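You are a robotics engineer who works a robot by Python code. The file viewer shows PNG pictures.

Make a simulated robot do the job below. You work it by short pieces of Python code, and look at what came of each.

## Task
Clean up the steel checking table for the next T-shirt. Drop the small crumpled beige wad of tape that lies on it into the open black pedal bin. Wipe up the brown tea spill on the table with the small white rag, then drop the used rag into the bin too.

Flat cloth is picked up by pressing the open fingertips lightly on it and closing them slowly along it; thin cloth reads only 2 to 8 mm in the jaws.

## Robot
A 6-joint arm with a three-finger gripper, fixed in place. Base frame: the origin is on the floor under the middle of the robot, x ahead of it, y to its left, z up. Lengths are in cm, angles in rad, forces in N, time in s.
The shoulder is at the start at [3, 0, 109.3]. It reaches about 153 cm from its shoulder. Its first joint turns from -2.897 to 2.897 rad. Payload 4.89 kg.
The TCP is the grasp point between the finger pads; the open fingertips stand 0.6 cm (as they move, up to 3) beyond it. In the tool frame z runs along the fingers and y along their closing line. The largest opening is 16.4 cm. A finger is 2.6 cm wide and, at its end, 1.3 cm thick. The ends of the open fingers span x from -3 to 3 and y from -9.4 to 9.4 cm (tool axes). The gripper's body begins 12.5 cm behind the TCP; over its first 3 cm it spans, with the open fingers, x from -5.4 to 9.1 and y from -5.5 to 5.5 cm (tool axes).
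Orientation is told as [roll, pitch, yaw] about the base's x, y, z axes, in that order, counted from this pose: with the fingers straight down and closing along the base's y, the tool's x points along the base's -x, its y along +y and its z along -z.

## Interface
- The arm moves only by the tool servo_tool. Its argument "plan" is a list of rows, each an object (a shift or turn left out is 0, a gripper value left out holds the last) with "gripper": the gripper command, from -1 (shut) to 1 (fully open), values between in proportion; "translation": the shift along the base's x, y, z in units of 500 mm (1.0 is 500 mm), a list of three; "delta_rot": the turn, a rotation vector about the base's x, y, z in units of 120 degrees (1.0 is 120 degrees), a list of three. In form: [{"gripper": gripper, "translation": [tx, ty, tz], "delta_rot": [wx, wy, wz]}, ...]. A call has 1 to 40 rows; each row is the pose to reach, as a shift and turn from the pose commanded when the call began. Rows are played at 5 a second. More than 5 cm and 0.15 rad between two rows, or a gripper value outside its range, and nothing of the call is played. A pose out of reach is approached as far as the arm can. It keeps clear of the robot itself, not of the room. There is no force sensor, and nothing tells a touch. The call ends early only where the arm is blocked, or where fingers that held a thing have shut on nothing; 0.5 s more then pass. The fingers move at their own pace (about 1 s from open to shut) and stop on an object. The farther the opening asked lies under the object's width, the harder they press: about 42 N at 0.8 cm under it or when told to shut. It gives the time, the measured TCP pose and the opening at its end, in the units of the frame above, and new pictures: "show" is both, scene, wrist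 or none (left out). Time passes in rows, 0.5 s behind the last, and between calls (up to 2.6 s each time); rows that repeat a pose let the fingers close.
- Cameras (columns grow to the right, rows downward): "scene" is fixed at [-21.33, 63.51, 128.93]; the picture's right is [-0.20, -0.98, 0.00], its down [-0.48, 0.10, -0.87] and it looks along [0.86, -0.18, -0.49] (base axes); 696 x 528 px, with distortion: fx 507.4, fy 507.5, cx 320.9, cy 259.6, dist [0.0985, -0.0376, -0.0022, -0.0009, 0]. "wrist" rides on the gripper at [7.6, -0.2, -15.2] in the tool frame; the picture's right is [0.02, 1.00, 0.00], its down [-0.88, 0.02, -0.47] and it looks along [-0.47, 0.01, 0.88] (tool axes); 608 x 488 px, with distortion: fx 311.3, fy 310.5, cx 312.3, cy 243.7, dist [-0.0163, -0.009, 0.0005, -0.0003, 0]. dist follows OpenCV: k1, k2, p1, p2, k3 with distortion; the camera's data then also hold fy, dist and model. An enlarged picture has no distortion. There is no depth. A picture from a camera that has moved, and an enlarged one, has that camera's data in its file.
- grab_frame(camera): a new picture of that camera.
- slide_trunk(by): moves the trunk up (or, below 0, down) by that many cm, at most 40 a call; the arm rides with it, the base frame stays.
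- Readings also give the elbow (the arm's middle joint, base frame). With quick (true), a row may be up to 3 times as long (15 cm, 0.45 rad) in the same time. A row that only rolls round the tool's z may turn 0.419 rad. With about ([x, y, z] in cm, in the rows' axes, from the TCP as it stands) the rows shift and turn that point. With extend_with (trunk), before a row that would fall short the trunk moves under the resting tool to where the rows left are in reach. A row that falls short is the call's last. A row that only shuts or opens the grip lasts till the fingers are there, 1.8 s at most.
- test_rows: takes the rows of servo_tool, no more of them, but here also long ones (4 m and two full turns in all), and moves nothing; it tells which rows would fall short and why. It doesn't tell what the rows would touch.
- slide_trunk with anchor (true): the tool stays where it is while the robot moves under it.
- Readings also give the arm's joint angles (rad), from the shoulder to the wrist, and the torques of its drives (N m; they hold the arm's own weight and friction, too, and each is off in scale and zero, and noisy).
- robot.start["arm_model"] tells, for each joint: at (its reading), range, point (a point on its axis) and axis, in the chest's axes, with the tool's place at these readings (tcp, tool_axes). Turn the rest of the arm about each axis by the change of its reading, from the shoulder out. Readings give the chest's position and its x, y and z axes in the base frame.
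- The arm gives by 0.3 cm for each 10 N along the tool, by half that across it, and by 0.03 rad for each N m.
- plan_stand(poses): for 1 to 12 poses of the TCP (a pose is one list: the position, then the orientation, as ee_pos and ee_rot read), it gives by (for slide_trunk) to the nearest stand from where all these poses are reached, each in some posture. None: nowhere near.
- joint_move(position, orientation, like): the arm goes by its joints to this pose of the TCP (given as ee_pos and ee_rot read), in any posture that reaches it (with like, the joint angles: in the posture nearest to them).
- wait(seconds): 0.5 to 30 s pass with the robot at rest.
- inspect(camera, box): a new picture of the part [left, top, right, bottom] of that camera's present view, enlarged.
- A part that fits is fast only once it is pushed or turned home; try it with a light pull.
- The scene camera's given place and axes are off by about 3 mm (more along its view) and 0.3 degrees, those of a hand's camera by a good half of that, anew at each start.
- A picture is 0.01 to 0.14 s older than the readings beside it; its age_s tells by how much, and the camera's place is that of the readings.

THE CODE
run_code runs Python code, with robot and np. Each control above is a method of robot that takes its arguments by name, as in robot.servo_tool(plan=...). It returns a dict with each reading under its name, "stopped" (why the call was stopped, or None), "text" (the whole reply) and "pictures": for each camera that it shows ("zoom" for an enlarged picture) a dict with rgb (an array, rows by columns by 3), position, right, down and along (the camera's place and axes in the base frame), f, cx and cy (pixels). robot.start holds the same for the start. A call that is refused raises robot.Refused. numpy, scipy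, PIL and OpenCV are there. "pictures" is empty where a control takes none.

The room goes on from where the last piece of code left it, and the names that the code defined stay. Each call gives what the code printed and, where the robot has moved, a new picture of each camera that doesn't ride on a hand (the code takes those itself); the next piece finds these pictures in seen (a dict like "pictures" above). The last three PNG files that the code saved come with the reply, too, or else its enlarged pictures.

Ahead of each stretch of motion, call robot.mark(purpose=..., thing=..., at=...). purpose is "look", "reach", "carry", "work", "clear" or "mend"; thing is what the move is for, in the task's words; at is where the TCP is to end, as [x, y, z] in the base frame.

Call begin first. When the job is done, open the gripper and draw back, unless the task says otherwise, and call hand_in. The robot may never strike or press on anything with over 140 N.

Request:
begin()

```text
The code runs in /workdir/runs/start0.
time: 0.0
ee_pos: [62.8, -5.59, 102.67]
ee_rot: [-0.001, -0.001, -0.001]
finger_gap: 16.36
joint angles: [0.091, 0.145, 0.0, 2.279, 0.0, 1.571, -0.089]
joint torques: [-1.56, -34.15, 0.06, -22.51, 0.08, 0.53, -0.35]
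elbow: [11.7, -0.8, 168.13]
trunk travel left (down, up): [-14.0, 25.0]
chest position: [-0.01, 0.12, 109.28]
chest axes: [[1.0, -0.0004, 0.0], [0.0004, 1.0, 0.0], [0.0, 0.0, 1.0]]
at 0 s; pictures: scene
```

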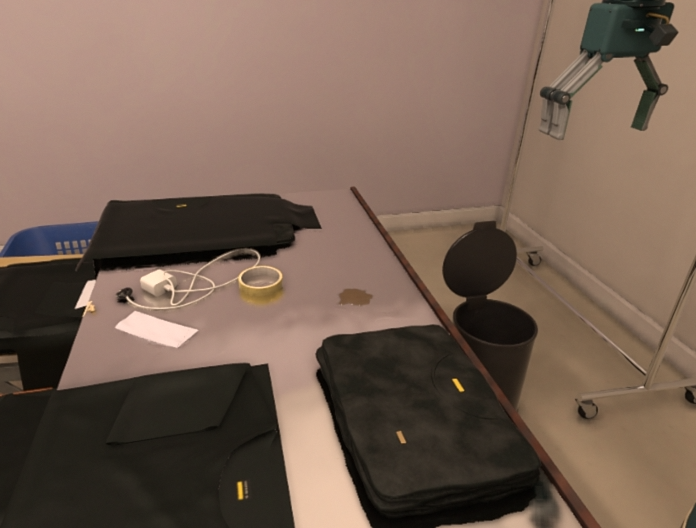

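```python
print(robot.start.keys())
print(robot.start['arm_model'])
print(robot.start['text'])
from PIL import Image
r=robot.grab_frame(camera='wrist'); w0=r['pictures']['wrist']
print({k:v for k,v in w0.items() if k!='rgb'})
Image.fromarray(w0['rgb']).save('w0.png')
r=robot.inspect(camera='scene',box=[60,240,220,360]); z1=r['pictures']['zoom']
print({k:v for k,v in z1.items() if k!='rgb'}, z1['rgb'].shape)
Image.fromarray(z1['rgb']).save('z1.png')
r=robot.inspect(camera='scene',box=[300,200,560,400]); z2=r['pictures']['zoom']
Image.fromarray(z2['rgb']).save('z2.png')
```

```text
dict_keys(['stopped', 'text', 'time', 'ee_pos', 'ee_rot', 'finger_gap', 'joint angles', 'joint torques', 'elbow', 'trunk travel left (down, up)', 'chest position', 'chest axes', 'pictures', 'arm_model'])
{'at': [0.09006, 0.14399, 0.0, 2.27853, 0.0, 1.5708, -0.08954], 'range': [[-2.86234, 2.86234], [-0.90757, 1.46608], [0.0, 0.0], [0.48869, 2.9147], [-2.86234, 2.86234], [-2.00713, 2.00713], [-3.00197, 3.00197]], 'point': [[3.0, 0.0, -17.8], [3.0, 0.0, 0.0], [5.54, -0.23, 17.6], [11.48, -0.77, 58.67], [52.88, -4.5, 23.09], [62.84, -5.4, 23.09], [62.84, -5.4, 16.59]], 'axis': [[0.0, 0.0, -1.0], [0.0, 0.0, 0.0], [0.0, 0.0, 0.0], [0.0, 0.0, 0.0], [0.996, -0.0899, 0.0], [0.0899, 0.996, 0.0], [0.0, 0.0, -1.0]], 'slides': [False, False, False, False, False, False, False], 'tcp': [62.84, -5.4, -6.61], 'tool_axes': [[-1.0, 0.0005, 0.0], [0.0005, 1.0, 0.0], [0.0, 0.0, -1.0]]}
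time: 0.0
ee_pos: [62.8, -5.59, 102.67]
ee_rot: [-0.001, -0.001, -0.001]
finger_gap: 16.36
joint angles: [0.091, 0.145, 0.0, 2.279, 0.0, 1.571, -0.089]
joint torques: [-1.56, -34.15, 0.06, -22.51, 0.08, 0.53, -0.35]
elbow: [11.7, -0.8, 168.13]
trunk travel left (down, up): [-14.0, 25.0]
chest position: [-0.01, 0.12, 109.28]
chest axes: [[1.0, -0.0004, 0.0], [0.0004, 1.0, 0.0], [0.0, 0.0, 1.0]]
{'position': array([ 55.08,  -5.58, 117.92]), 'right': array([-1.890e-02,  9.998e-01,  3.000e-04]), 'down': array([0.8813, 0.0165, 0.4723]), 'along': array([ 0.4722,  0.0091, -0.8814]), 'f': 311.3, 'cx': 312.3, 'cy': 243.7, 'fy': 310.5, 'dist': array([-0.0163, -0.009 ,  0.0005, -0.0003,  0.    ]), 'model': 'radial', 'age_s': 0.111}
{'position': array([-21.33,  63.51, 128.93]), 'right': array([-0.2019, -0.9794,  0.    ]), 'down': array([-0.4751,  0.0979, -0.8745]), 'along': array([ 0.8565, -0.1765, -0.4851]), 'f': 2227.2, 'cx': 1126.9, 'cy': 85.3, 'age_s': 0.097} (524, 696, 3)
at 0 s; pictures: w0.png, z1.png, z2.png
```

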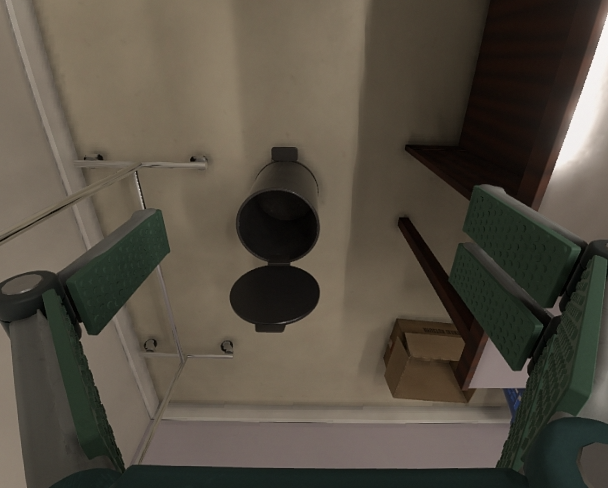

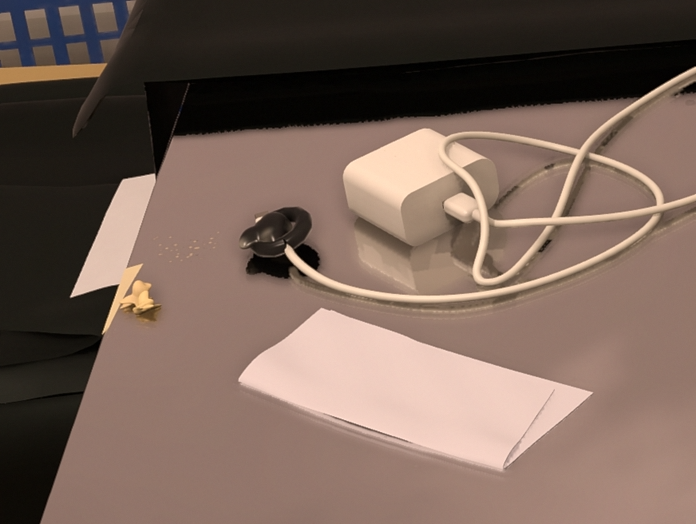

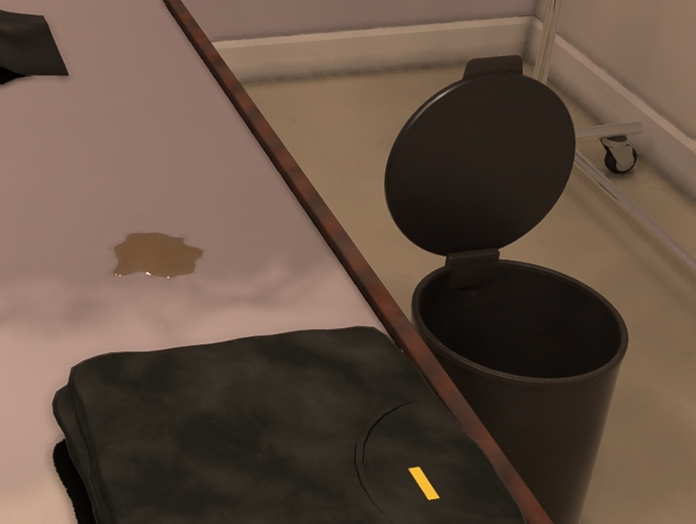

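```python
import cv2
def ray(p,u,v):
    if 'dist' in p and p.get('dist') is not None:
        K=np.array([[p['f'],0,p['cx']],[0,p.get('fy',p['f']),p['cy']],[0,0,1]],float)
        x,y=cv2.undistortPointsIter(np.array([[[u,v]]],float),K,np.array(p['dist'],float),None,None,(3,50,1e-9))[0,0]
    else:
        x=(u-p['cx'])/p['f'];y=(v-p['cy'])/p.get('fy',p['f'])
    d=x*np.array(p['right'])+y*np.array(p['down'])+np.array(p['along'])
    return np.array(p['position'],float),d/np.linalg.norm(d)
def onz(p,u,v,z):
    o,d=ray(p,u,v);return o+d*(z-o[2])/d[2]
def proj(p,P):
    q=np.array(P,float)-p['position'];x=q@p['right'];y=q@p['down'];z=q@p['along']
    K=np.array([[p['f'],0,p['cx']],[0,p.get('fy',p['f']),p['cy']],[0,0,1]],float)
    d=np.array(p['dist'],float) if p.get('dist') is not None else np.zeros(5)
    return cv2.projectPoints(np.array([[x,y,z]]),np.zeros(3),np.zeros(3),K,d)[0][0,0]
def tri(*obs):
    A=np.zeros((3,3));b=np.zeros(3);rs=[]
    for p,u,v in obs:
        o,d=ray(p,u,v);M=np.eye(3)-np.outer(d,d);A+=M;b+=M@o;rs.append((o,M))
    P=np.linalg.solve(A,b)
    return P,[round(float(np.linalg.norm(M@(P-o))),2) for o,M in rs]
def zoom(cam,box,name):
    z=robot.inspect(camera=cam,box=box)['pictures']['zoom'];Image.fromarray(z['rgb']).save(name);return z
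s0=robot.start['pictures']['scene']
print({k:v for k,v in s0.items() if k!='rgb'})
z3=zoom('scene',[60,280,130,333],'z3.png')
z4=zoom('wrist',[440,320,560,420],'z4.png')
z5=zoom('wrist',[180,135,380,345],'z5.png')
print(z4['rgb'].shape,z5['rgb'].shape)
```

```text
{'position': array([-21.33,  63.51, 128.93]), 'right': array([-0.2019, -0.9794,  0.    ]), 'down': array([-0.4751,  0.0979, -0.8745]), 'along': array([ 0.8565, -0.1765, -0.4851]), 'f': 507.4, 'cx': 320.9, 'cy': 259.6, 'fy': 507.5, 'dist': array([ 0.0985, -0.0376, -0.0022, -0.0009,  0.    ]), 'model': 'radial', 'age_s': 0.097}
(486, 608, 3) (486, 608, 3)
at 0 s; pictures: z3.png, z4.png, z5.png
```

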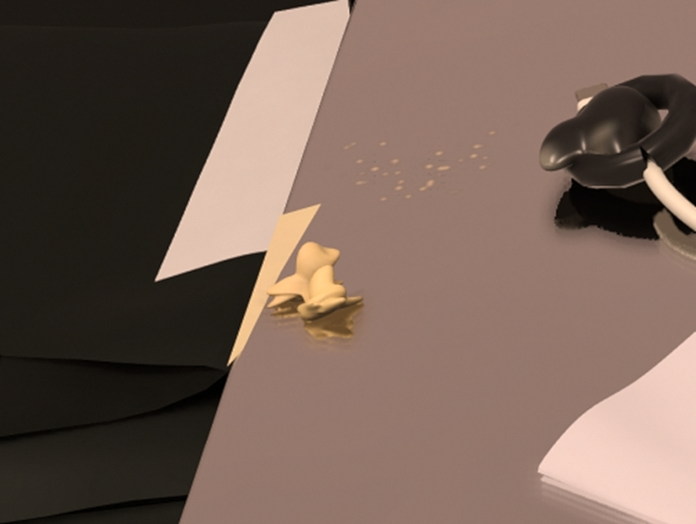

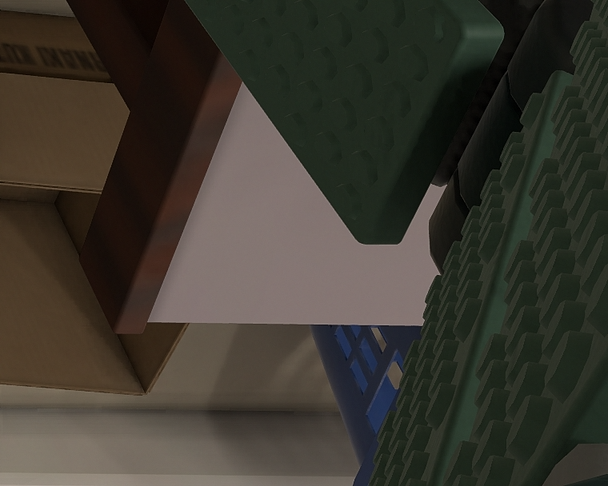

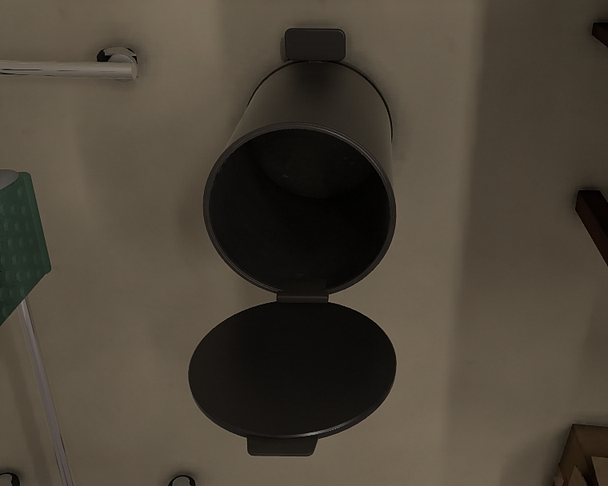

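```python
z6=zoom('scene',[320,165,400,225],'z6.png')
z7=zoom('scene',[420,210,580,360],'z7.png')
print(z7['rgb'].shape)
```

```text
(524, 696, 3)
at 0 s; pictures: z6.png, z7.png
```

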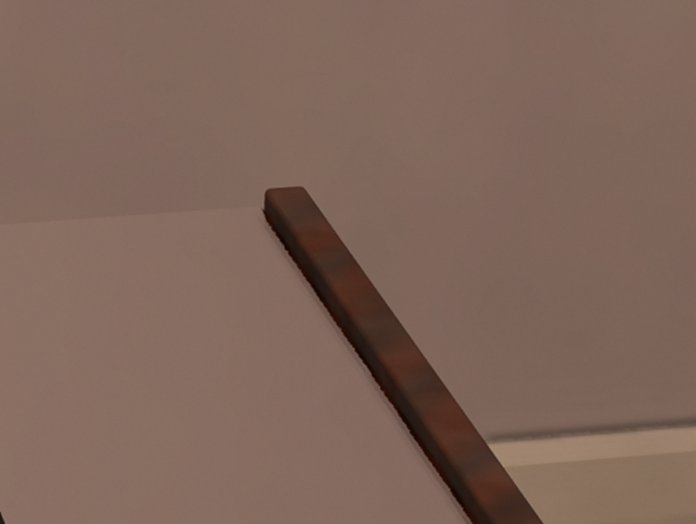

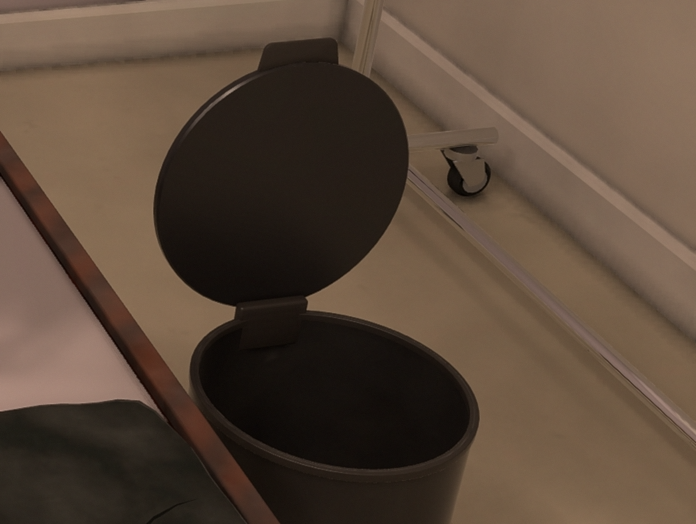

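```python
np.set_printoptions(precision=2,suppress=True)
print('rail end outer',tri((z6,304,187),(z4,115,333)))
print('rail end inner',tri((z6,267,189),(z4,143,333)))
print('hinge',tri((z7,237,304),(z5,328,300)),tri((z7,306,298),(z5,277,300)))
print('tab',tri((z7,266,44),(z5,314,455)),tri((z7,336,39),(z5,248,454)))
from scipy.optimize import least_squares
pa=[(191,375),(205,338),(350,318),(420,346),(466,385),(479,420),(462,452),(420,474),(370,482),(300,471),(240,444)]
pb=[(203,205),(215,163),(250,132),(300,122),(350,138),(385,176),(396,215),(380,260),(345,287),(250,282),(215,246)]
def res(x):
    return [np.hypot(*(onz(p,u,v,x[2])[:2]-x[:2]))-x[3] for p,L in ((z7,pa),(z5,pb)) for u,v in L]
o=least_squares(res,[100,-15,35,12]);print(o.x,o.fun)
for z in (72,75,78):
    print(z,'wad',onz(z3,315,300,z),'spill',onz(s0,355,297,z),'rag',[onz(z1,*q,z) for q in [(240,383),(322,309),(592,392),(505,469)]])
```

```text
rail end outer (array([111.08,  26.22,  76.5 ]), [0.18, 0.18])
rail end inner (array([111.09,  27.46,  76.51]), [0.2, 0.2])
hinge (array([105.68, -11.21,  37.46]), [0.17, 0.17]) (array([105.76, -18.1 ,  37.3 ]), [0.0, 0.0])
tab (array([108.2 , -11.19,  63.11]), [0.02, 0.02]) (array([108.41, -18.01,  62.87]), [0.0, 0.0])
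[ 94.26 -14.93  35.16  12.34] [-0.17  0.16  0.51  0.15  0.02 -0.02 -0.2  -0.08  0.32  0.34  0.21 -0.09
 -0.07 -0.06 -0.04 -0.1  -0.21 -0.02 -0.14 -0.26 -0.08 -0.2 ]
72 wad [68.2 90.1 72. ] spill [62.37 39.16 72.  ] rag [array([61.27, 84.94, 72.  ]), array([66.29, 82.12, 72.  ]), array([57.6, 70.3, 72. ]), array([53.09, 73.7 , 72.  ])]
75 wad [63.48 88.7  75.  ] spill [57.96 40.44 75.  ] rag [array([56.91, 83.81, 75.  ]), array([61.67, 81.14, 75.  ]), array([53.44, 69.94, 75.  ]), array([49.16, 73.17, 75.  ])]
78 wad [58.76 87.3  78.  ] spill [53.55 41.72 78.  ] rag [array([52.56, 82.68, 78.  ]), array([57.05, 80.16, 78.  ]), array([49.28, 69.58, 78.  ]), array([45.24, 72.63, 78.  ])]
at 0 s; pictures: none, as the robot has not moved
```

```python
z8=zoom('scene',[510,0,696,150],'z8.png')
z9=zoom('scene',[105,295,205,365],'z9.png')
z10=zoom('scene',[315,267,395,327],'z10.png')
H=75.5
print('edge',onz(z3,180,523,H),onz(z3,352,10,H),onz(s0,58,388,H))
print('wad',[onz(z3,*q,H) for q in [(268,305),(363,303),(305,322)]])
print('ear',onz(z3,545,190,H))
for nm,q in dict(stackFL=(323,340),stackFR=(440,324),shirtFR=(268,364),shirtFL=(58,390),roll=(261,298),rollR=(283,288),far=(320,228)).items(): print(nm,onz(s0,*q,H),onz(s0,*q,H+5))
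print(robot.plan_stand(poses=[[62.7,88.5,78,0,0,0.0],[62.7,88.5,78,0,0,1.2],[94,-15,48,0,0,0],[92,-15,42,0,0,0],[58,40,78,0,0,0]])['text'])
```

```text
edge [56.05 89.55 75.5 ] [73.37 89.55 75.5 ] [42.76 89.53 75.5 ]
wad [array([62.7 , 89.29, 75.5 ]), array([62.41, 87.59, 75.5 ]), array([61.99, 88.52, 75.5 ])]
ear [65.68 84.83 75.5 ]
stackFL [45.56 49.36 75.5 ] [39.3  50.69 80.5 ]
stackFR [45.9  28.27 75.5 ] [39.61 31.57 80.5 ]
shirtFR [41.41 59.1  75.5 ] [35.54 59.51 80.5 ]
shirtFL [42.32 89.43 75.5 ] [36.36 87.01 80.5 ]
roll [60.52 58.3  75.5 ] [52.86 58.79 80.5 ]
rollR [63.21 53.71 75.5 ] [55.3  54.63 80.5 ]
far [88.64 41.07 75.5 ] [78.34 43.17 80.5 ]
by: 0.0
at 0 s; pictures: scene, z8.png, z9.png, z10.png
```

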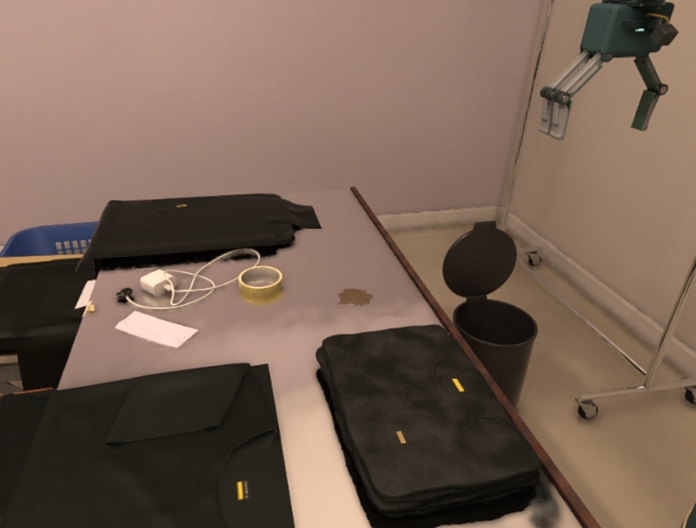

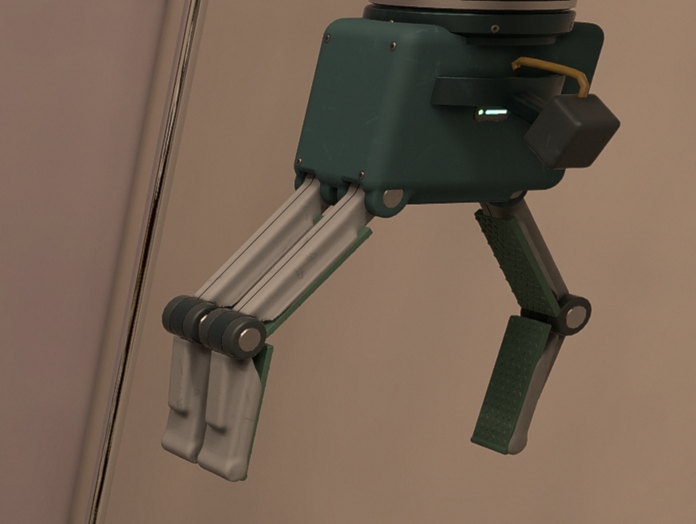

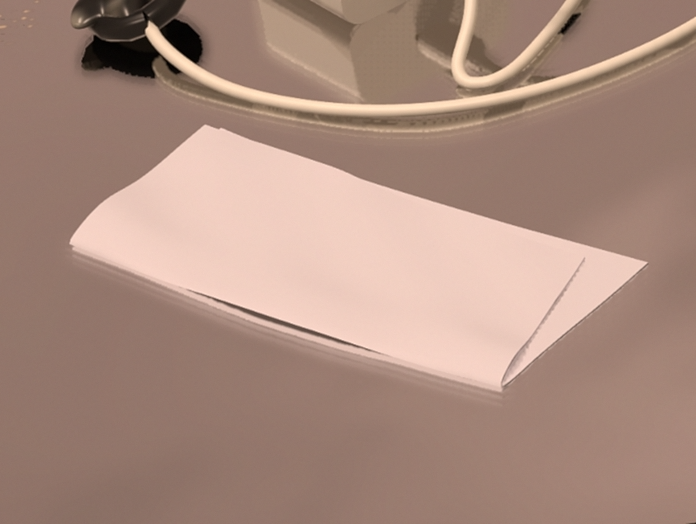

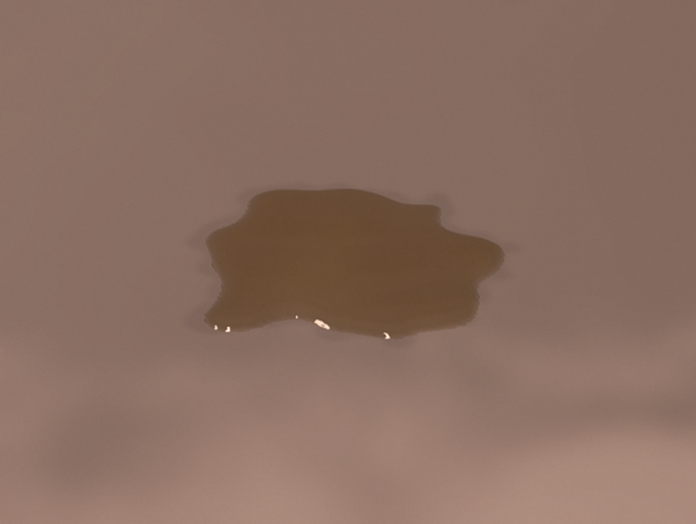

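```python
from scipy.spatial.transform import Rotation as Rot
from scipy.interpolate import PchipInterpolator
cmd={'p':np.array(robot.start['ee_pos'],float),'e':np.zeros(3),'g':16.4}
def G(o): return float(np.clip(o/16.4*2-1,-1,1))
def RR(e): return Rot.from_euler('xyz',e)
def rows_of(states):
    R0=RR(cmd['e'])
    return [dict(gripper=G(s[6]),translation=[float(v) for v in (s[:3]-cmd['p'])/50],delta_rot=[float(v) for v in (RR(s[3:6])*R0.inv()).as_rotvec()/np.radians(120)]) for s in map(np.array,states)]
def cur(): return np.r_[cmd['p'],cmd['e'],cmd['g']]
def path(wps,v=4.5,acc=1.5,vend=None):
    W=np.array([cur()]+[np.array(w,float) for w in wps])
    def ln(D): return np.maximum(np.linalg.norm(D[:,:3],axis=1),np.linalg.norm(D[:,3:6],axis=1)*33.5)
    t=np.r_[0,np.cumsum(np.maximum(ln(np.diff(W,axis=0)),1e-3))]
    D=PchipInterpolator(t,W)(np.linspace(0,t[-1],2000))
    s=np.r_[0,np.cumsum(ln(np.diff(D,axis=0))+1e-9)]
    vv=np.minimum(v,np.minimum(np.sqrt(2*acc*(s+0.02)),np.sqrt(2*(vend or acc)*(s[-1]-s+0.02))))
    T=np.r_[0,np.cumsum(np.diff(s)/((vv[1:]+vv[:-1])/2))]
    n=max(1,int(np.ceil(T[-1])))
    ts=np.linspace(0,T[-1],n+1)[1:]
    return np.array([np.interp(ts,T,D[:,k]) for k in range(7)]).T
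def play(states,show='wrist',**kw):
    r=robot.servo_tool(plan=rows_of(states),show=show,**kw)
    s=np.array(states[-1],float);cmd.update(p=s[:3].copy(),e=s[3:6].copy(),g=float(s[6]))
    print('n',len(states),'t',r['time'],'cmd',s,'pos',r['ee_pos'],'rot',r['ee_rot'],'gap',r['finger_gap'],'stopped',r['stopped'])
    print('  q',r['joint angles'],'tau',r['joint torques'])
    return r
S=path([[62,45,98,0,0,0.08,9],[61.8,85,88,0,0,0.15,5]])
print(len(S),robot.test_rows(plan=rows_of(S))['text'])
robot.mark(purpose='reach',thing='wad of tape',at=[62.6,88.4,78.7])
r=play(S);w1=r['pictures']['wrist'];r1=r
Image.fromarray(w1['rgb']).save('w1.png')
print(proj(w1,[62.6,88.4,75.5]))
```

```text
24 every row is in reach
n 24 t 5.3 cmd [61.8  85.   88.    0.    0.    0.15  5.  ] pos [61.65, 85.34, 88.0] rot [-0.003, 0.004, 0.152] gap 5.07 stopped None
  q [-0.969, 0.908, 0.0, 2.11, 0.002, 1.578, 0.815] tau [0.82, -75.62, -0.54, -24.27, 0.07, 0.68, -0.27]
[345.75 190.53]
at 5 s; pictures: scene, w1.png
```

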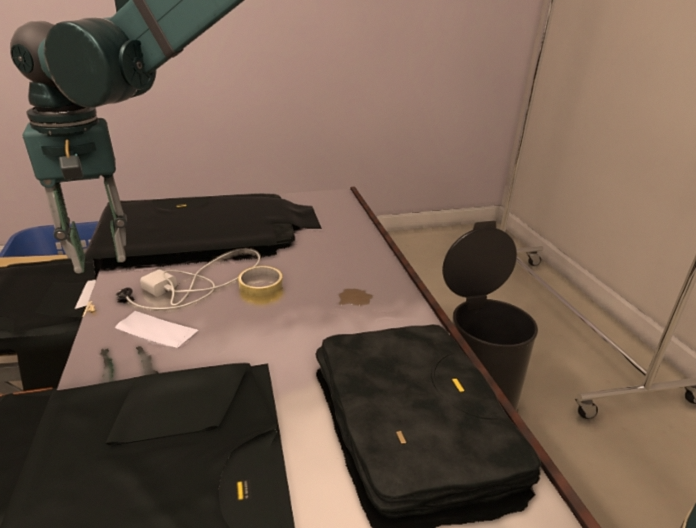

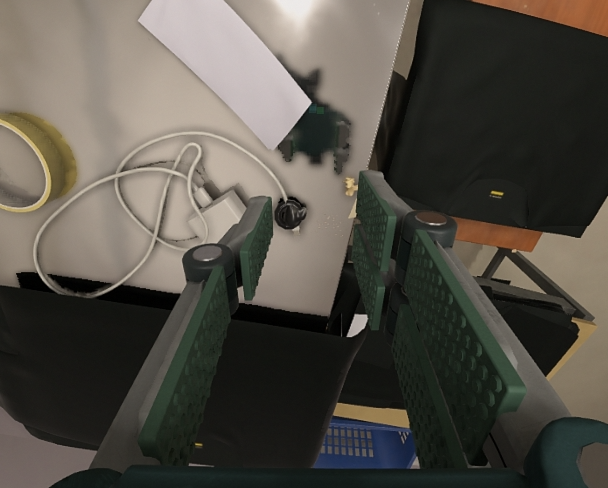

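```python
a1=zoom('wrist',[300,145,400,225],'a1.png')
a2=zoom('wrist',[120,0,340,176],'a2.png')
a3=zoom('scene',[20,225,220,375],'a3.png')
r=robot.grab_frame(camera='wrist');print(r['text']);w1=r['pictures']['wrist'];print(w1['position'],a1['position'])
```

```text
taken
[ 54.12  83.88 103.23] [ 54.12  83.88 103.23]
at 5 s; pictures: a1.png, a2.png, a3.png
```

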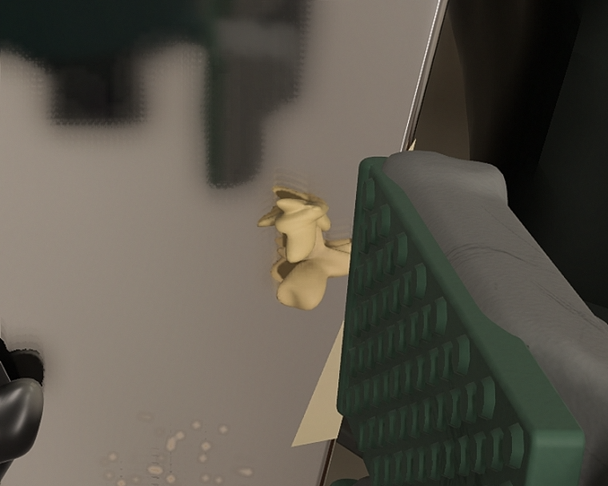

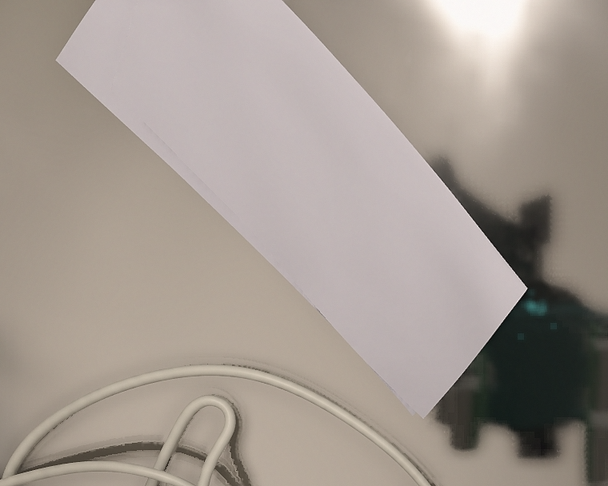

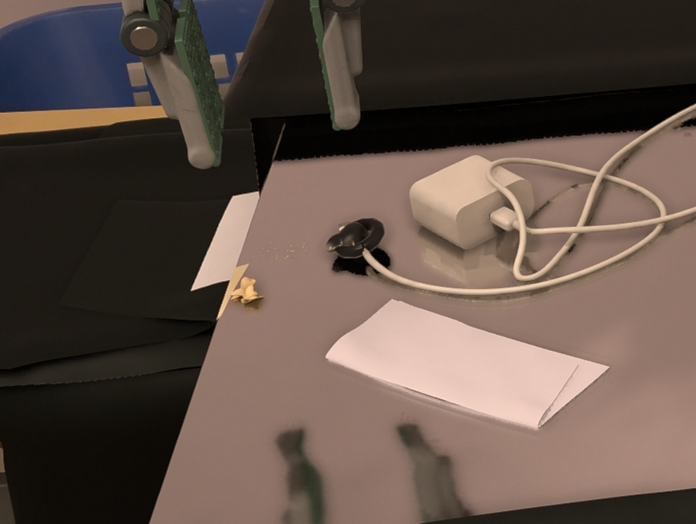

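```python
print('tape tip',tri((z3,320,204),(a1,291,447)))
print('wad spike',tri((z3,363,298),(a1,258,225)))
print('wad head',tri((z3,315,255),(a1,302,288)))
print('wad front',tri((z3,318,308),(a1,305,207)))
print('rag FR',tri((z9,647,263),(a2,56,60)))
print('rag NL',tri((z9,70,244),(a2,528,289)))
print('rag FL',tri((z9,205,125),(a2,426,418)))
def tool(r):
    R=RR(r['ee_rot']).as_matrix()@np.diag([-1,1,-1]);return np.array(r['ee_pos']),R
p,R=tool(r1)
def in_tool(pic,u,v,r,axis,val):
    p,R=tool(r);o,d=ray(pic,u,v);o=R.T@(o-p);d=R.T@d
    return o+d*(val-o[axis])/d[axis]
print('pad tip corner',in_tool(a1,361,158,r1,0,3.0),in_tool(a1,361,158,r1,1,2.535))
print('open pad tip corner',in_tool(w0,474,185,robot.start,0,3.0),in_tool(w0,474,185,robot.start,1,8.18))
print('scene single tip',in_tool(a3,346,130,r1,0,1.2),'double tip',in_tool(a3,202,169,r1,0,2.9))
a4=zoom('wrist',[220,150,420,310],'a4.png')
a5=zoom('scene',[50,220,150,295],'a5.png')
```

```text
tape tip (array([65.13, 88.91, 76.05]), [0.22, 0.22])
wad spike (array([61.75, 87.62, 76.01]), [0.24, 0.24])
wad head (array([62.38, 88.39, 76.66]), [0.21, 0.21])
wad front (array([61.31, 88.25, 76.2 ]), [0.2, 0.2])
rag FR (array([52.43, 70.06, 75.53]), [0.26, 0.26])
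rag NL (array([55.79, 83.81, 75.83]), [0.25, 0.25])
rag FL (array([60.13, 81.15, 75.94]), [0.32, 0.32])
pad tip corner [3.   2.48 2.7 ] [2.91 2.54 3.05]
open pad tip corner [3.   8.5  0.33] [ 3.18  8.18 -0.25]
scene single tip [ 1.2  -3.71  2.34] double tip [2.9  2.83 2.28]
at 5 s; pictures: a4.png, a5.png
```

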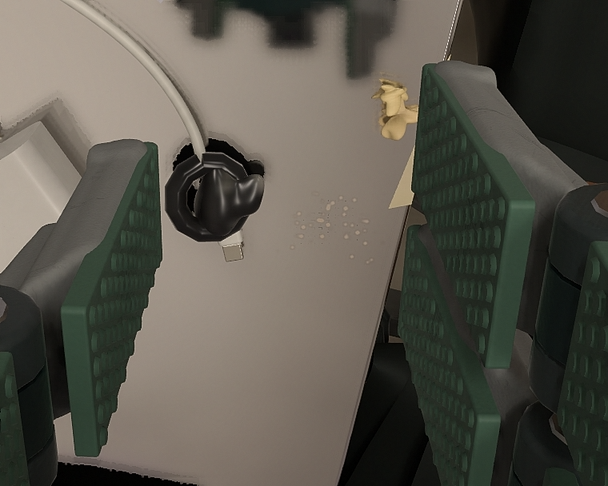

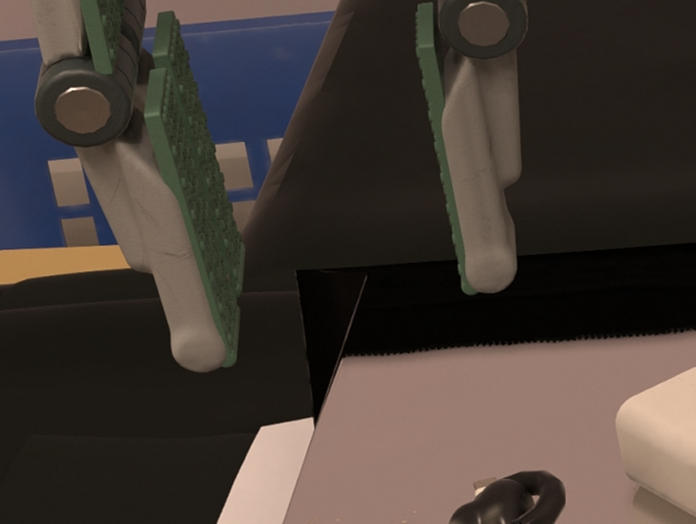

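```python
print('open pivot',in_tool(z8,392,198,robot.start,0,3.1),'knuckle',in_tool(z8,249,340,robot.start,0,3.1),'tip',in_tool(z8,236,481,robot.start,0,2.8))
print('open single knuckle',in_tool(z8,575,317,robot.start,0,1.4),'tip',in_tool(z8,514,454,robot.start,0,1.1))
print('5cm knuckle',in_tool(a5,82,110,r1,0,3.1),'tip',in_tool(a5,201,372,r1,0,2.8))
print('5cm single knuckle',in_tool(a5,484,24,r1,0,1.4),'tip',in_tool(a5,491,293,r1,0,1.1))
print('mirror: double far',in_tool(a3,291,428,r1,0,-2.8),'single far',in_tool(a3,408,423,r1,0,-1.1))
print('wrist mirror single far edge',in_tool(a1,98,124,r1,0,-1.3),'double far',in_tool(a1,228,187,r1,0,-3))
print('wrist single tip',in_tool(a4,156,143,r1,0,1.3),in_tool(a4,156,143,r1,1,-2.535),in_tool(a4,162,262,r1,0,-1.3))
print('wrist double',in_tool(a4,423,64,r1,0,3),in_tool(a4,400,335,r1,0,-3),in_tool(a4,411,190,r1,2,2.9),in_tool(a4,408,226,r1,2,2.9))
for H in (75,75.3,75.6): print(H,[onz(a1,*q,H+.5) for q in [(258,225),(285,198),(302,309),(352,262),(305,250)]])
```

```text
open pivot [  3.1    3.64 -13.34] knuckle [ 3.1   9.67 -6.94] tip [2.8  8.39 0.25]
open single knuckle [  1.4  -10.33  -6.88] tip [ 1.1  -9.41  0.31]
5cm knuckle [ 3.1   3.75 -4.9 ] tip [2.8  2.8  2.33]
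5cm single knuckle [ 1.4  -4.9  -4.87] tip [ 1.1  -3.76  2.37]
mirror: double far [-2.8   2.67 22.14] single far [-1.1  -3.45 22.24]
wrist mirror single far edge [-1.3   0.25 21.1 ] double far [-3.    2.99 22.94]
wrist single tip [ 1.3  -2.71  2.71] [ 1.78 -2.54  1.37] [-1.3  -2.68  2.59]
wrist double [3.   2.48 2.71] [-3.    2.5   2.59] [0.32 2.5  2.9 ] [-0.5   2.51  2.9 ]
75 [array([61.84, 87.93, 75.5 ]), array([61.37, 88.24, 75.5 ]), array([63.02, 88.88, 75.5 ]), array([62.16, 89.46, 75.5 ]), array([62.1 , 88.72, 75.5 ])]
75.3 [array([61.76, 87.88, 75.8 ]), array([61.29, 88.19, 75.8 ]), array([62.93, 88.83, 75.8 ]), array([62.07, 89.4 , 75.8 ]), array([62.01, 88.66, 75.8 ])]
75.6 [array([61.68, 87.84, 76.1 ]), array([61.21, 88.14, 76.1 ]), array([62.83, 88.78, 76.1 ]), array([61.99, 89.34, 76.1 ]), array([61.93, 88.61, 76.1 ])]
at 5 s; pictures: none, as the robot has not moved
```

```python
def ext(o): return 3.0-(8.8-np.sqrt(8.8**2-((o-4.4)/2)**2))
robot.mark(purpose='reach',thing='wad of tape',at=[62.2,88.6,78.2])
r=play(path([[62.2,88.0,82.5,0,0,0.19,4.6],[62.2,88.45,79.6,0,0,0.2,4.4]],v=3,acc=1.2));r2=r;w2=r['pictures']['wrist']
u,v=proj(w2,[62.15,88.7,75.5]);print(u,v)
b1=zoom('wrist',[int(u-75),int(v-60),int(u+75),int(v+60)],'b1.png')
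b2=zoom('scene',[40,265,150,348],'b2.png')
```

```text
n 6 t 7.1 cmd [62.2  88.45 79.6   0.    0.    0.2   4.4 ] pos [62.07, 88.56, 79.64] rot [-0.001, 0.0, 0.202] gap 4.4 stopped None
  q [-0.983, 1.037, 0.0, 2.154, 0.0, 1.573, 0.784] tau [-1.22, -78.56, -1.16, -23.86, 0.09, 0.42, -0.25]
310.3194285296638 208.4785067097883
at 7 s; pictures: scene, b1.png, b2.png
```

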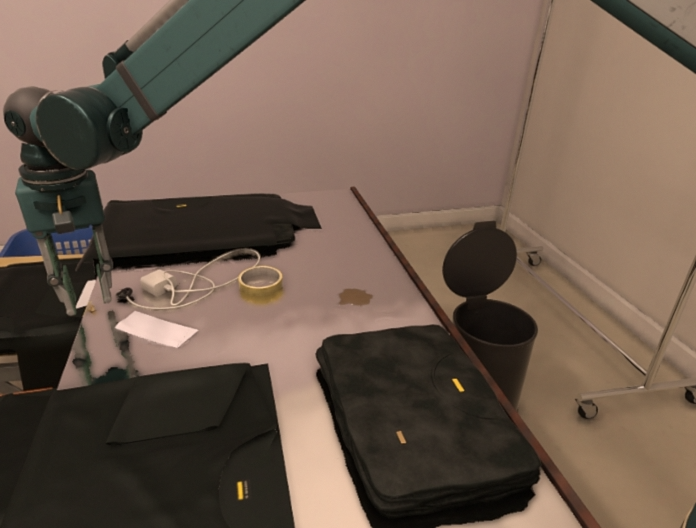

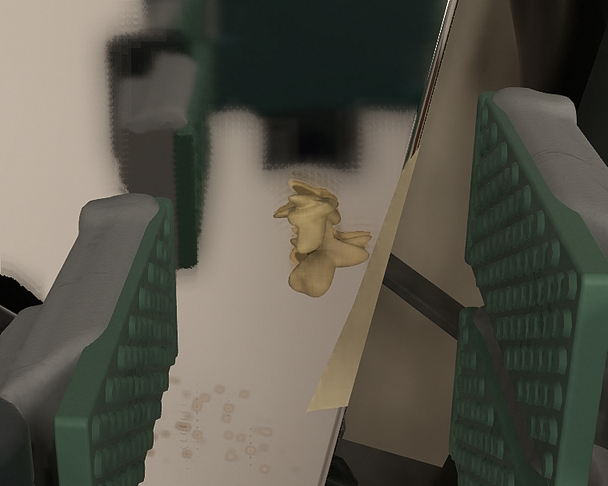

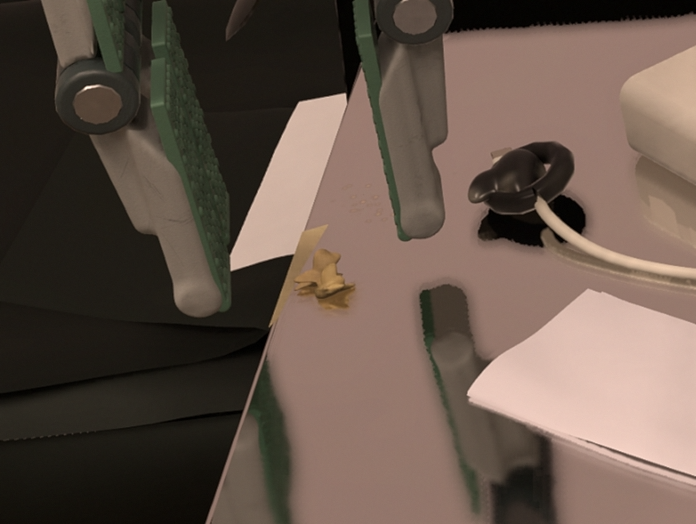

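```python
print('scene direct',in_tool(b2,404,240,r2,0,1.25),'mirror far',in_tool(b2,425,290,r2,0,-1.25),'mirror near',in_tool(b2,430,336,r2,0,1.25))
print('wrist direct near',in_tool(b1,167,198,r2,0,1.3),'far',in_tool(b1,175,366,r2,0,-1.3),'mirror far',in_tool(b1,188,267,r2,0,-1.3),'mirror near',in_tool(b1,185,130,r2,0,1.3))
print('tape tip wrist-wrist',tri((a1,291,447),(b1,307,411)))
print([in_tool(b1,*q,r2,2,4.0) for q in [(273,213),(295,196),(312,296),(368,257),(312,240)]])
```

```text
scene direct [ 1.25 -2.65  2.07] mirror far [-1.25 -2.73  5.41] mirror near [ 1.25 -2.72  5.41]
wrist direct near [ 1.3  -1.93  2.38] far [-1.3  -1.86  2.02] mirror far [-1.3  -2.    5.98] mirror near [ 1.3  -1.97  5.83]
tape tip wrist-wrist (array([65.82, 89.51, 74.3 ]), [0.05, 0.05])
[array([ 0.5 , -0.41,  4.  ]), array([ 0.8 , -0.05,  4.  ]), array([-0.95,  0.26,  4.  ]), array([-0.23,  1.16,  4.  ]), array([0.05, 0.24, 4.  ])]
at 7 s; pictures: none, as the robot has not moved
```

```python
def tcp_of(pic):
    C=np.c_[pic['right'],pic['down'],pic['along']]
    R=C@Ct.T;return np.array(pic['position'])-R@ct,R
p0,R0=tool(robot.start);Ct=R0.T@np.c_[w0['right'],w0['down'],w0['along']];ct=R0.T@(w0['position']-p0);print(ct)
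def rd(pic):
    p,R=tcp_of(pic);return dict(ee_pos=p,ee_rot=Rot.from_matrix(R@np.diag([-1,1,-1])).as_euler('xyz'))
np.set_printoptions(precision=3)
for q in (w1,a1,w2,b1): print(rd(q))
rb=rd(b1)
print('scene direct',in_tool(b2,404,240,rb,0,1.25),'mirror far',in_tool(b2,425,290,rb,0,-1.25),'mirror near',in_tool(b2,430,336,rb,0,1.25))
print('wrist direct near',in_tool(b1,167,198,rb,0,1.3),'far',in_tool(b1,175,366,rb,0,-1.3),'mirror far',in_tool(b1,188,267,rb,0,-1.3),'mirror near',in_tool(b1,185,130,rb,0,1.3))
print([in_tool(b1,*q,rb,2,4.0) for q in [(273,213),(295,196),(312,296),(368,257),(312,240)]])
```

```text
[  7.7   -0.01 -15.26]
{'ee_pos': array([61.7  , 84.983, 87.951]), 'ee_rot': array([-0.005,  0.003,  0.153])}
{'ee_pos': array([61.7  , 84.983, 87.951]), 'ee_rot': array([-0.005,  0.003,  0.153])}
{'ee_pos': array([62.154, 88.674, 79.655]), 'ee_rot': array([-0.002, -0.   ,  0.203])}
{'ee_pos': array([62.154, 88.674, 79.655]), 'ee_rot': array([-0.002, -0.   ,  0.203])}
scene direct [ 1.25  -2.74   2.156] mirror far [-1.25  -2.817  5.49 ] mirror near [ 1.25 -2.8   5.5 ]
wrist direct near [ 1.3   -2.053  2.695] far [-1.3   -1.974  2.248] mirror far [-1.3   -2.117  6.253] mirror near [ 1.3   -2.095  6.207]
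[array([ 0.613, -0.496,  4.   ]), array([ 0.908, -0.143,  4.   ]), array([-0.84 ,  0.164,  4.   ]), array([-0.122,  1.073,  4.   ]), array([0.159, 0.145, 4.   ])]
at 7 s; pictures: none, as the robot has not moved
```

```python
ct=np.array([7.6,-0.2,-15.2])
robot.mark(purpose='reach',thing='wad of tape',at=[62.15,88.5,78.05])
S=list(path([[62.15,88.5,78.1,0,0,0.2,4.0]],v=1,acc=0.6))
for o,z in ((3.0,78.08),(2.1,78.05),(1.3,78.03),(0.6,78.02),(0.0,78.02)): S.append([62.15,88.5,z,0,0,0.2,o])
r=play(S)
c1=zoom('wrist',[235,140,385,260],'c1.png')
c2=zoom('scene',[40,265,150,348],'c2.png')
```

```text
n 8 t 9.7 cmd [62.15 88.5  78.02  0.    0.    0.2   0.  ] pos [62.25, 88.56, 78.36] rot [0.0, 0.003, 0.2] gap 0.0 stopped None
  q [-0.981, 1.051, 0.0, 2.168, 0.002, 1.573, 0.78] tau [-0.94, -76.67, -0.93, -20.9, 0.14, 0.95, -0.25]
at 10 s; pictures: scene, c1.png, c2.png
```

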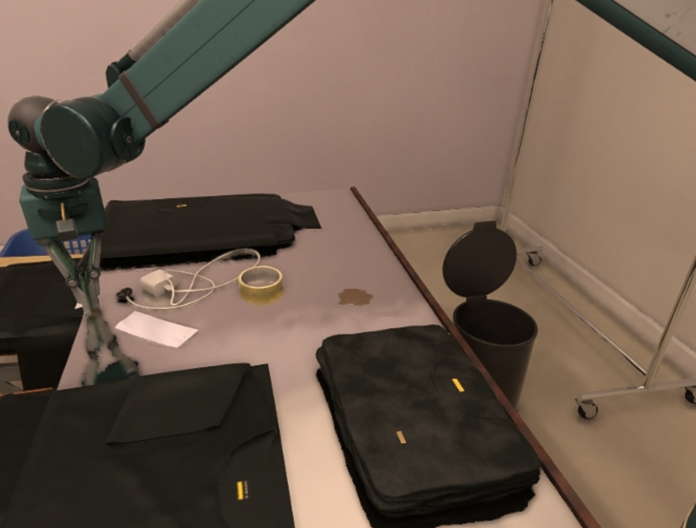

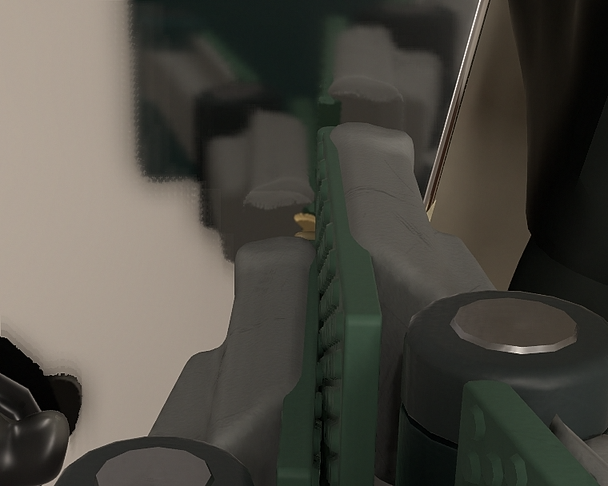

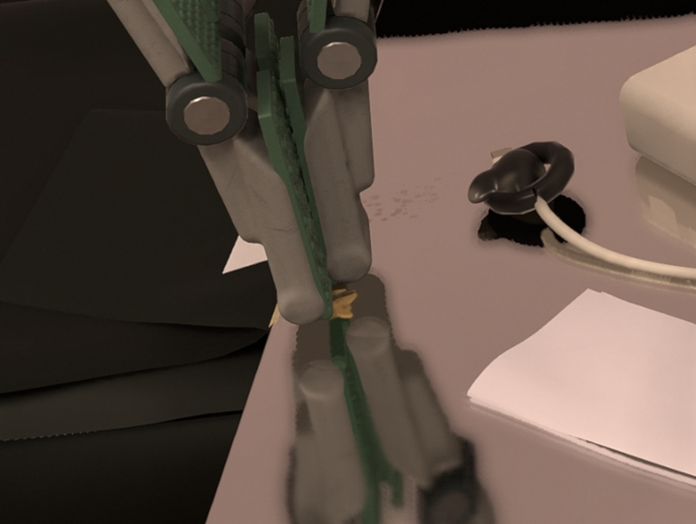

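```python
r3=r
c3=zoom('scene',[70,292,114,325],'c3.png')
c4=zoom('wrist',[285,170,345,218],'c4.png')
print('direct',in_tool(c2,348,282,r3,0,1.1),'mirror',in_tool(c2,368,317,r3,0,1.1))
print('direct',in_tool(c2,301,324,r3,0,2.8),'mirror',in_tool(c2,320,361,r3,0,2.8))
print(rd(c4))
```

```text
direct [ 1.1   -0.919  1.972] mirror [ 1.1   -1.201  3.257]
direct [2.8   0.368 1.963] mirror [2.8   0.141 3.289]
{'ee_pos': array([62.101, 88.536, 78.414]), 'ee_rot': array([-0.003,  0.001,  0.203])}
at 10 s; pictures: c3.png, c4.png
```

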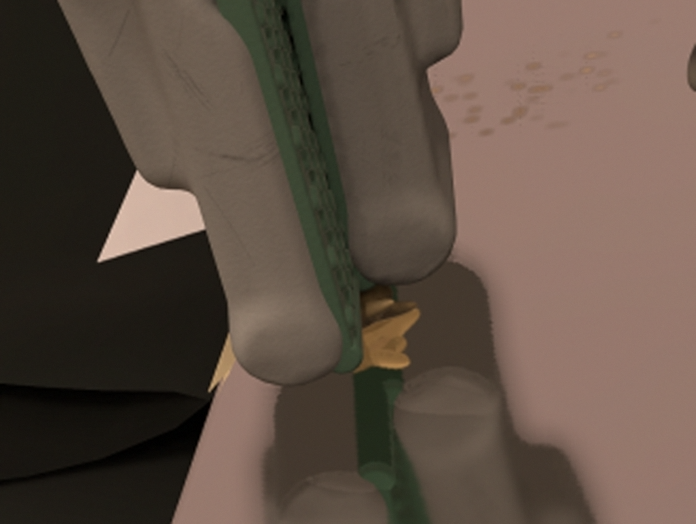

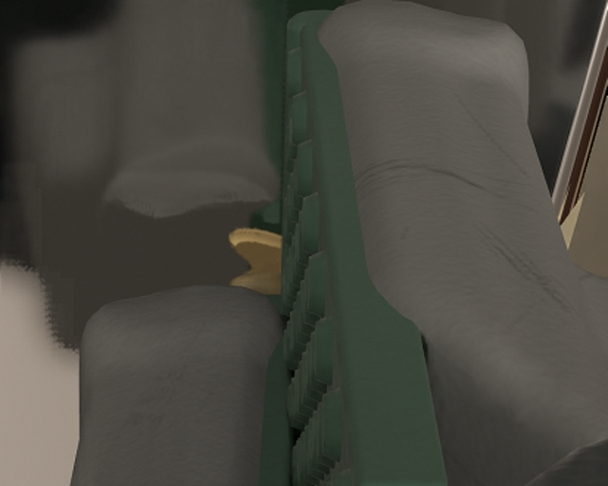

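```python
robot.mark(purpose='mend',thing='wad of tape',at=[62.15,88.5,79.0])
r=play([[62.15,88.5,78.5,0,0,0.2,0],[62.15,88.5,79.0,0,0,0.2,0.0],[62.15,88.5,79.1,0,0,0.2,3.4]]);r4=r
d1=zoom('wrist',[270,165,360,237],'d1.png')
d2=zoom('scene',[66,288,118,327],'d2.png')
```

```text
n 3 t 10.8 cmd [62.15 88.5  79.1   0.    0.    0.2   3.4 ] pos [62.3, 88.56, 79.05] rot [-0.001, 0.003, 0.2] gap 3.38 stopped None
  q [-0.983, 1.042, 0.0, 2.159, 0.002, 1.574, 0.782] tau [-0.91, -78.57, -0.21, -23.96, -0.08, 0.29, -0.15]
at 11 s; pictures: scene, d1.png, d2.png
```

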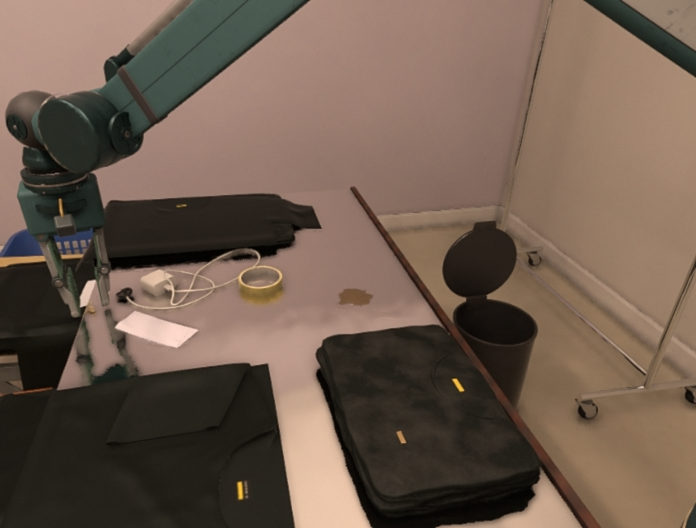

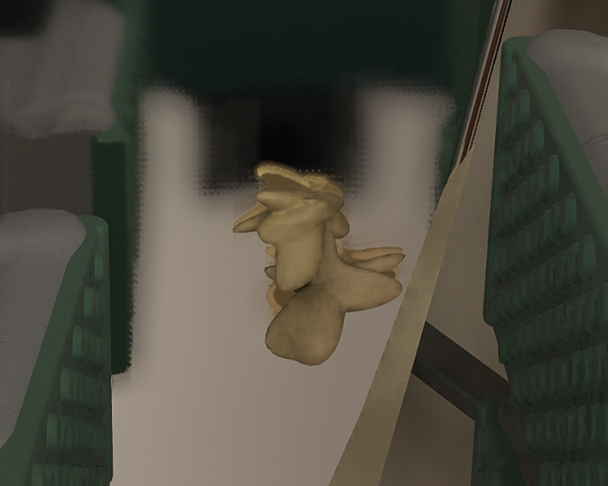

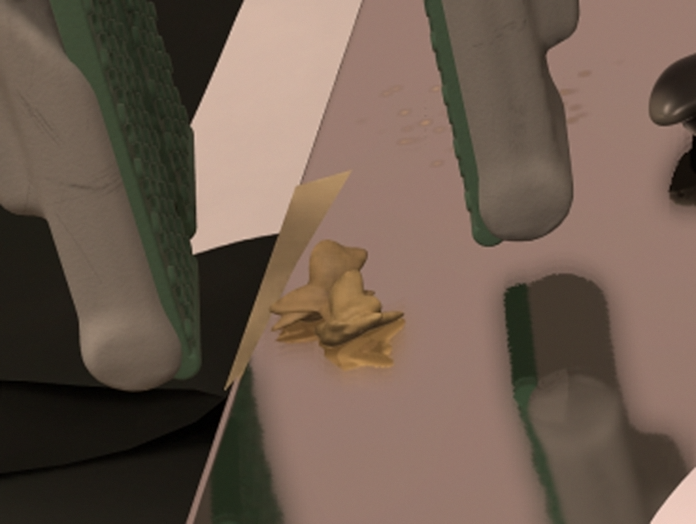

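```python
rb=rd(d1);print(rb)
print('direct',in_tool(d2,487,247,rb,0,1.25),'mirror near',in_tool(d2,526,377,rb,0,1.25),'far',in_tool(d2,517,284,rb,0,-1.25))
print('grey direct',in_tool(d2,522,241,rb,0,1.1),'mirror',in_tool(d2,565,370,rb,0,1.1))
print('wrist direct near',in_tool(d1,103,217,rb,0,1.3),'mirror far',in_tool(d1,128,374,rb,0,-1.3),'mirror near',in_tool(d1,122,133,rb,0,1.3))
for nm,q in dict(spike=(234,230),nose=(260,197),noseR=(343,203),wing=(402,288),headL=(267,340),head=(315,365),headR=(340,330)).items(): print(nm,in_tool(d1,*q,rb,2,3.75))
print('gap',in_tool(d1,485,322,rb,2,2.7),in_tool(d1,476,400,rb,2,2.7))
for nm,a,b in (('wing',(271,309),(276,338)),('spike',(402,314),(403,322)),('nose',(382,315),(392,365))):
    print(nm,(in_tool(d2,*b,rb,0,0)-in_tool(d2,*a,rb,0,0))/2)
```

```text
{'ee_pos': array([62.093, 88.738, 79.081]), 'ee_rot': array([-0.002,  0.   ,  0.201])}
direct [ 1.25  -2.396  2.125] mirror near [ 1.25  -2.475  4.261] far [-1.25  -2.483  4.328]
grey direct [ 1.1   -2.823  2.237] mirror [ 1.1   -2.958  4.378]
wrist direct near [ 1.3   -1.666  2.428] mirror far [-1.3   -1.646  4.892] mirror near [ 1.3   -1.663  4.872]
spike [ 0.721 -0.531  3.75 ]
nose [ 1.055 -0.288  3.75 ]
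noseR [1.011 0.499 3.75 ]
wing [0.163 1.097 3.75 ]
headL [-0.405 -0.199  3.75 ]
head [-0.662  0.278  3.75 ]
headR [-0.286  0.512  3.75 ]
gap [0.256 1.804 2.7  ] [-0.532  1.771  2.7  ]
wing [0.    0.017 0.232]
spike [0.    0.006 0.064]
nose [0.    0.018 0.406]
at 11 s; pictures: none, as the robot has not moved
```

```python
for nm,a,b in (('wing',(268,292),(271,309)),('spike',(363,298),(402,314)),('head',(310,242),(325,240)),('noseR',(300,312),(320,333)),('tape',(320,204),(351,171))):
    print(nm,onz(z3,*a,75.8),onz(d2,*b,75.8))
def bright(z,name,g=0.6):
    Image.fromarray((255*(z['rgb']/255.)**g).astype('uint8')).save(name)
d3=zoom('wrist',[295,184,345,224],'d3.png');bright(d3,'d3.png')
d4=zoom('scene',[80,300,104,318],'d4.png');bright(d4,'d4.png',.8)
```

```text
wing [62.667 89.219 75.8  ] [62.227 89.25  75.8  ]
spike [62.111 87.479 75.8  ] [61.747 87.505 75.8  ]
head [64.239 88.756 75.8  ] [63.822 88.835 75.8  ]
noseR [61.871 88.529 75.8  ] [61.5   88.504 75.8  ]
tape [65.55  88.799 75.8  ] [65.546 88.787 75.8  ]
at 11 s; pictures: d3.png, d4.png
```

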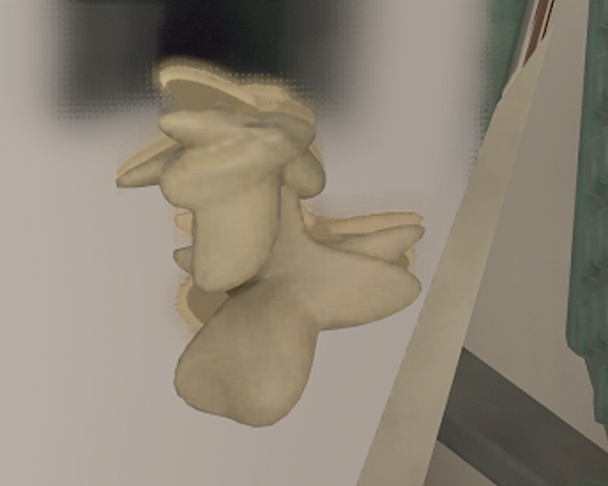

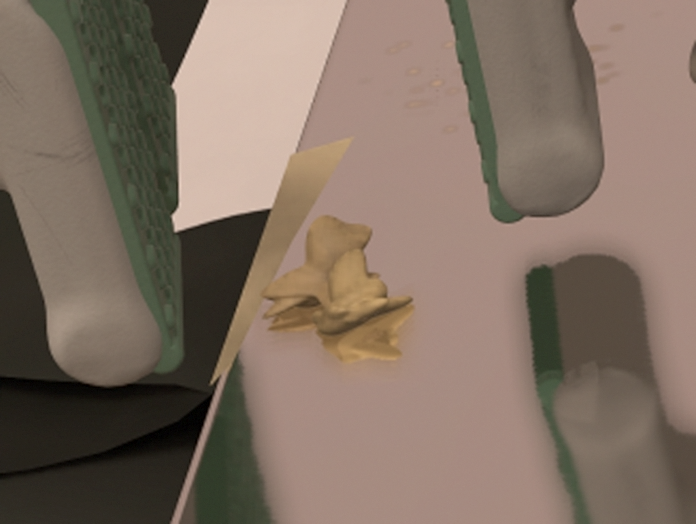

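```python
robot.mark(purpose='mend',thing='wad of tape',at=[62.48,88.62,77.8])
S=[[62.48,88.62,z,0,0,0.2,o] for o,z in ((3.4,78.45),(3.0,78.0),(2.6,77.86),(2.2,77.78),(1.85,77.72),(1.5,77.7),(1.15,77.7))]
r=play(S);r5=r
e1=zoom('wrist',[270,165,360,237],'e1.png');bright(e1,'e1.png')
e2=zoom('scene',[66,288,118,327],'e2.png')
```

```text
n 7 t 12.5 cmd [62.48 88.62 77.7   0.    0.    0.2   1.15] pos [62.52, 88.75, 77.97] rot [-0.001, 0.005, 0.2] gap 1.16 stopped None
  q [-0.979, 1.059, 0.0, 2.164, 0.002, 1.576, 0.778] tau [-0.22, -72.33, -1.06, -18.51, 0.04, 0.12, -0.21]
at 12 s; pictures: scene, e1.png, e2.png
```

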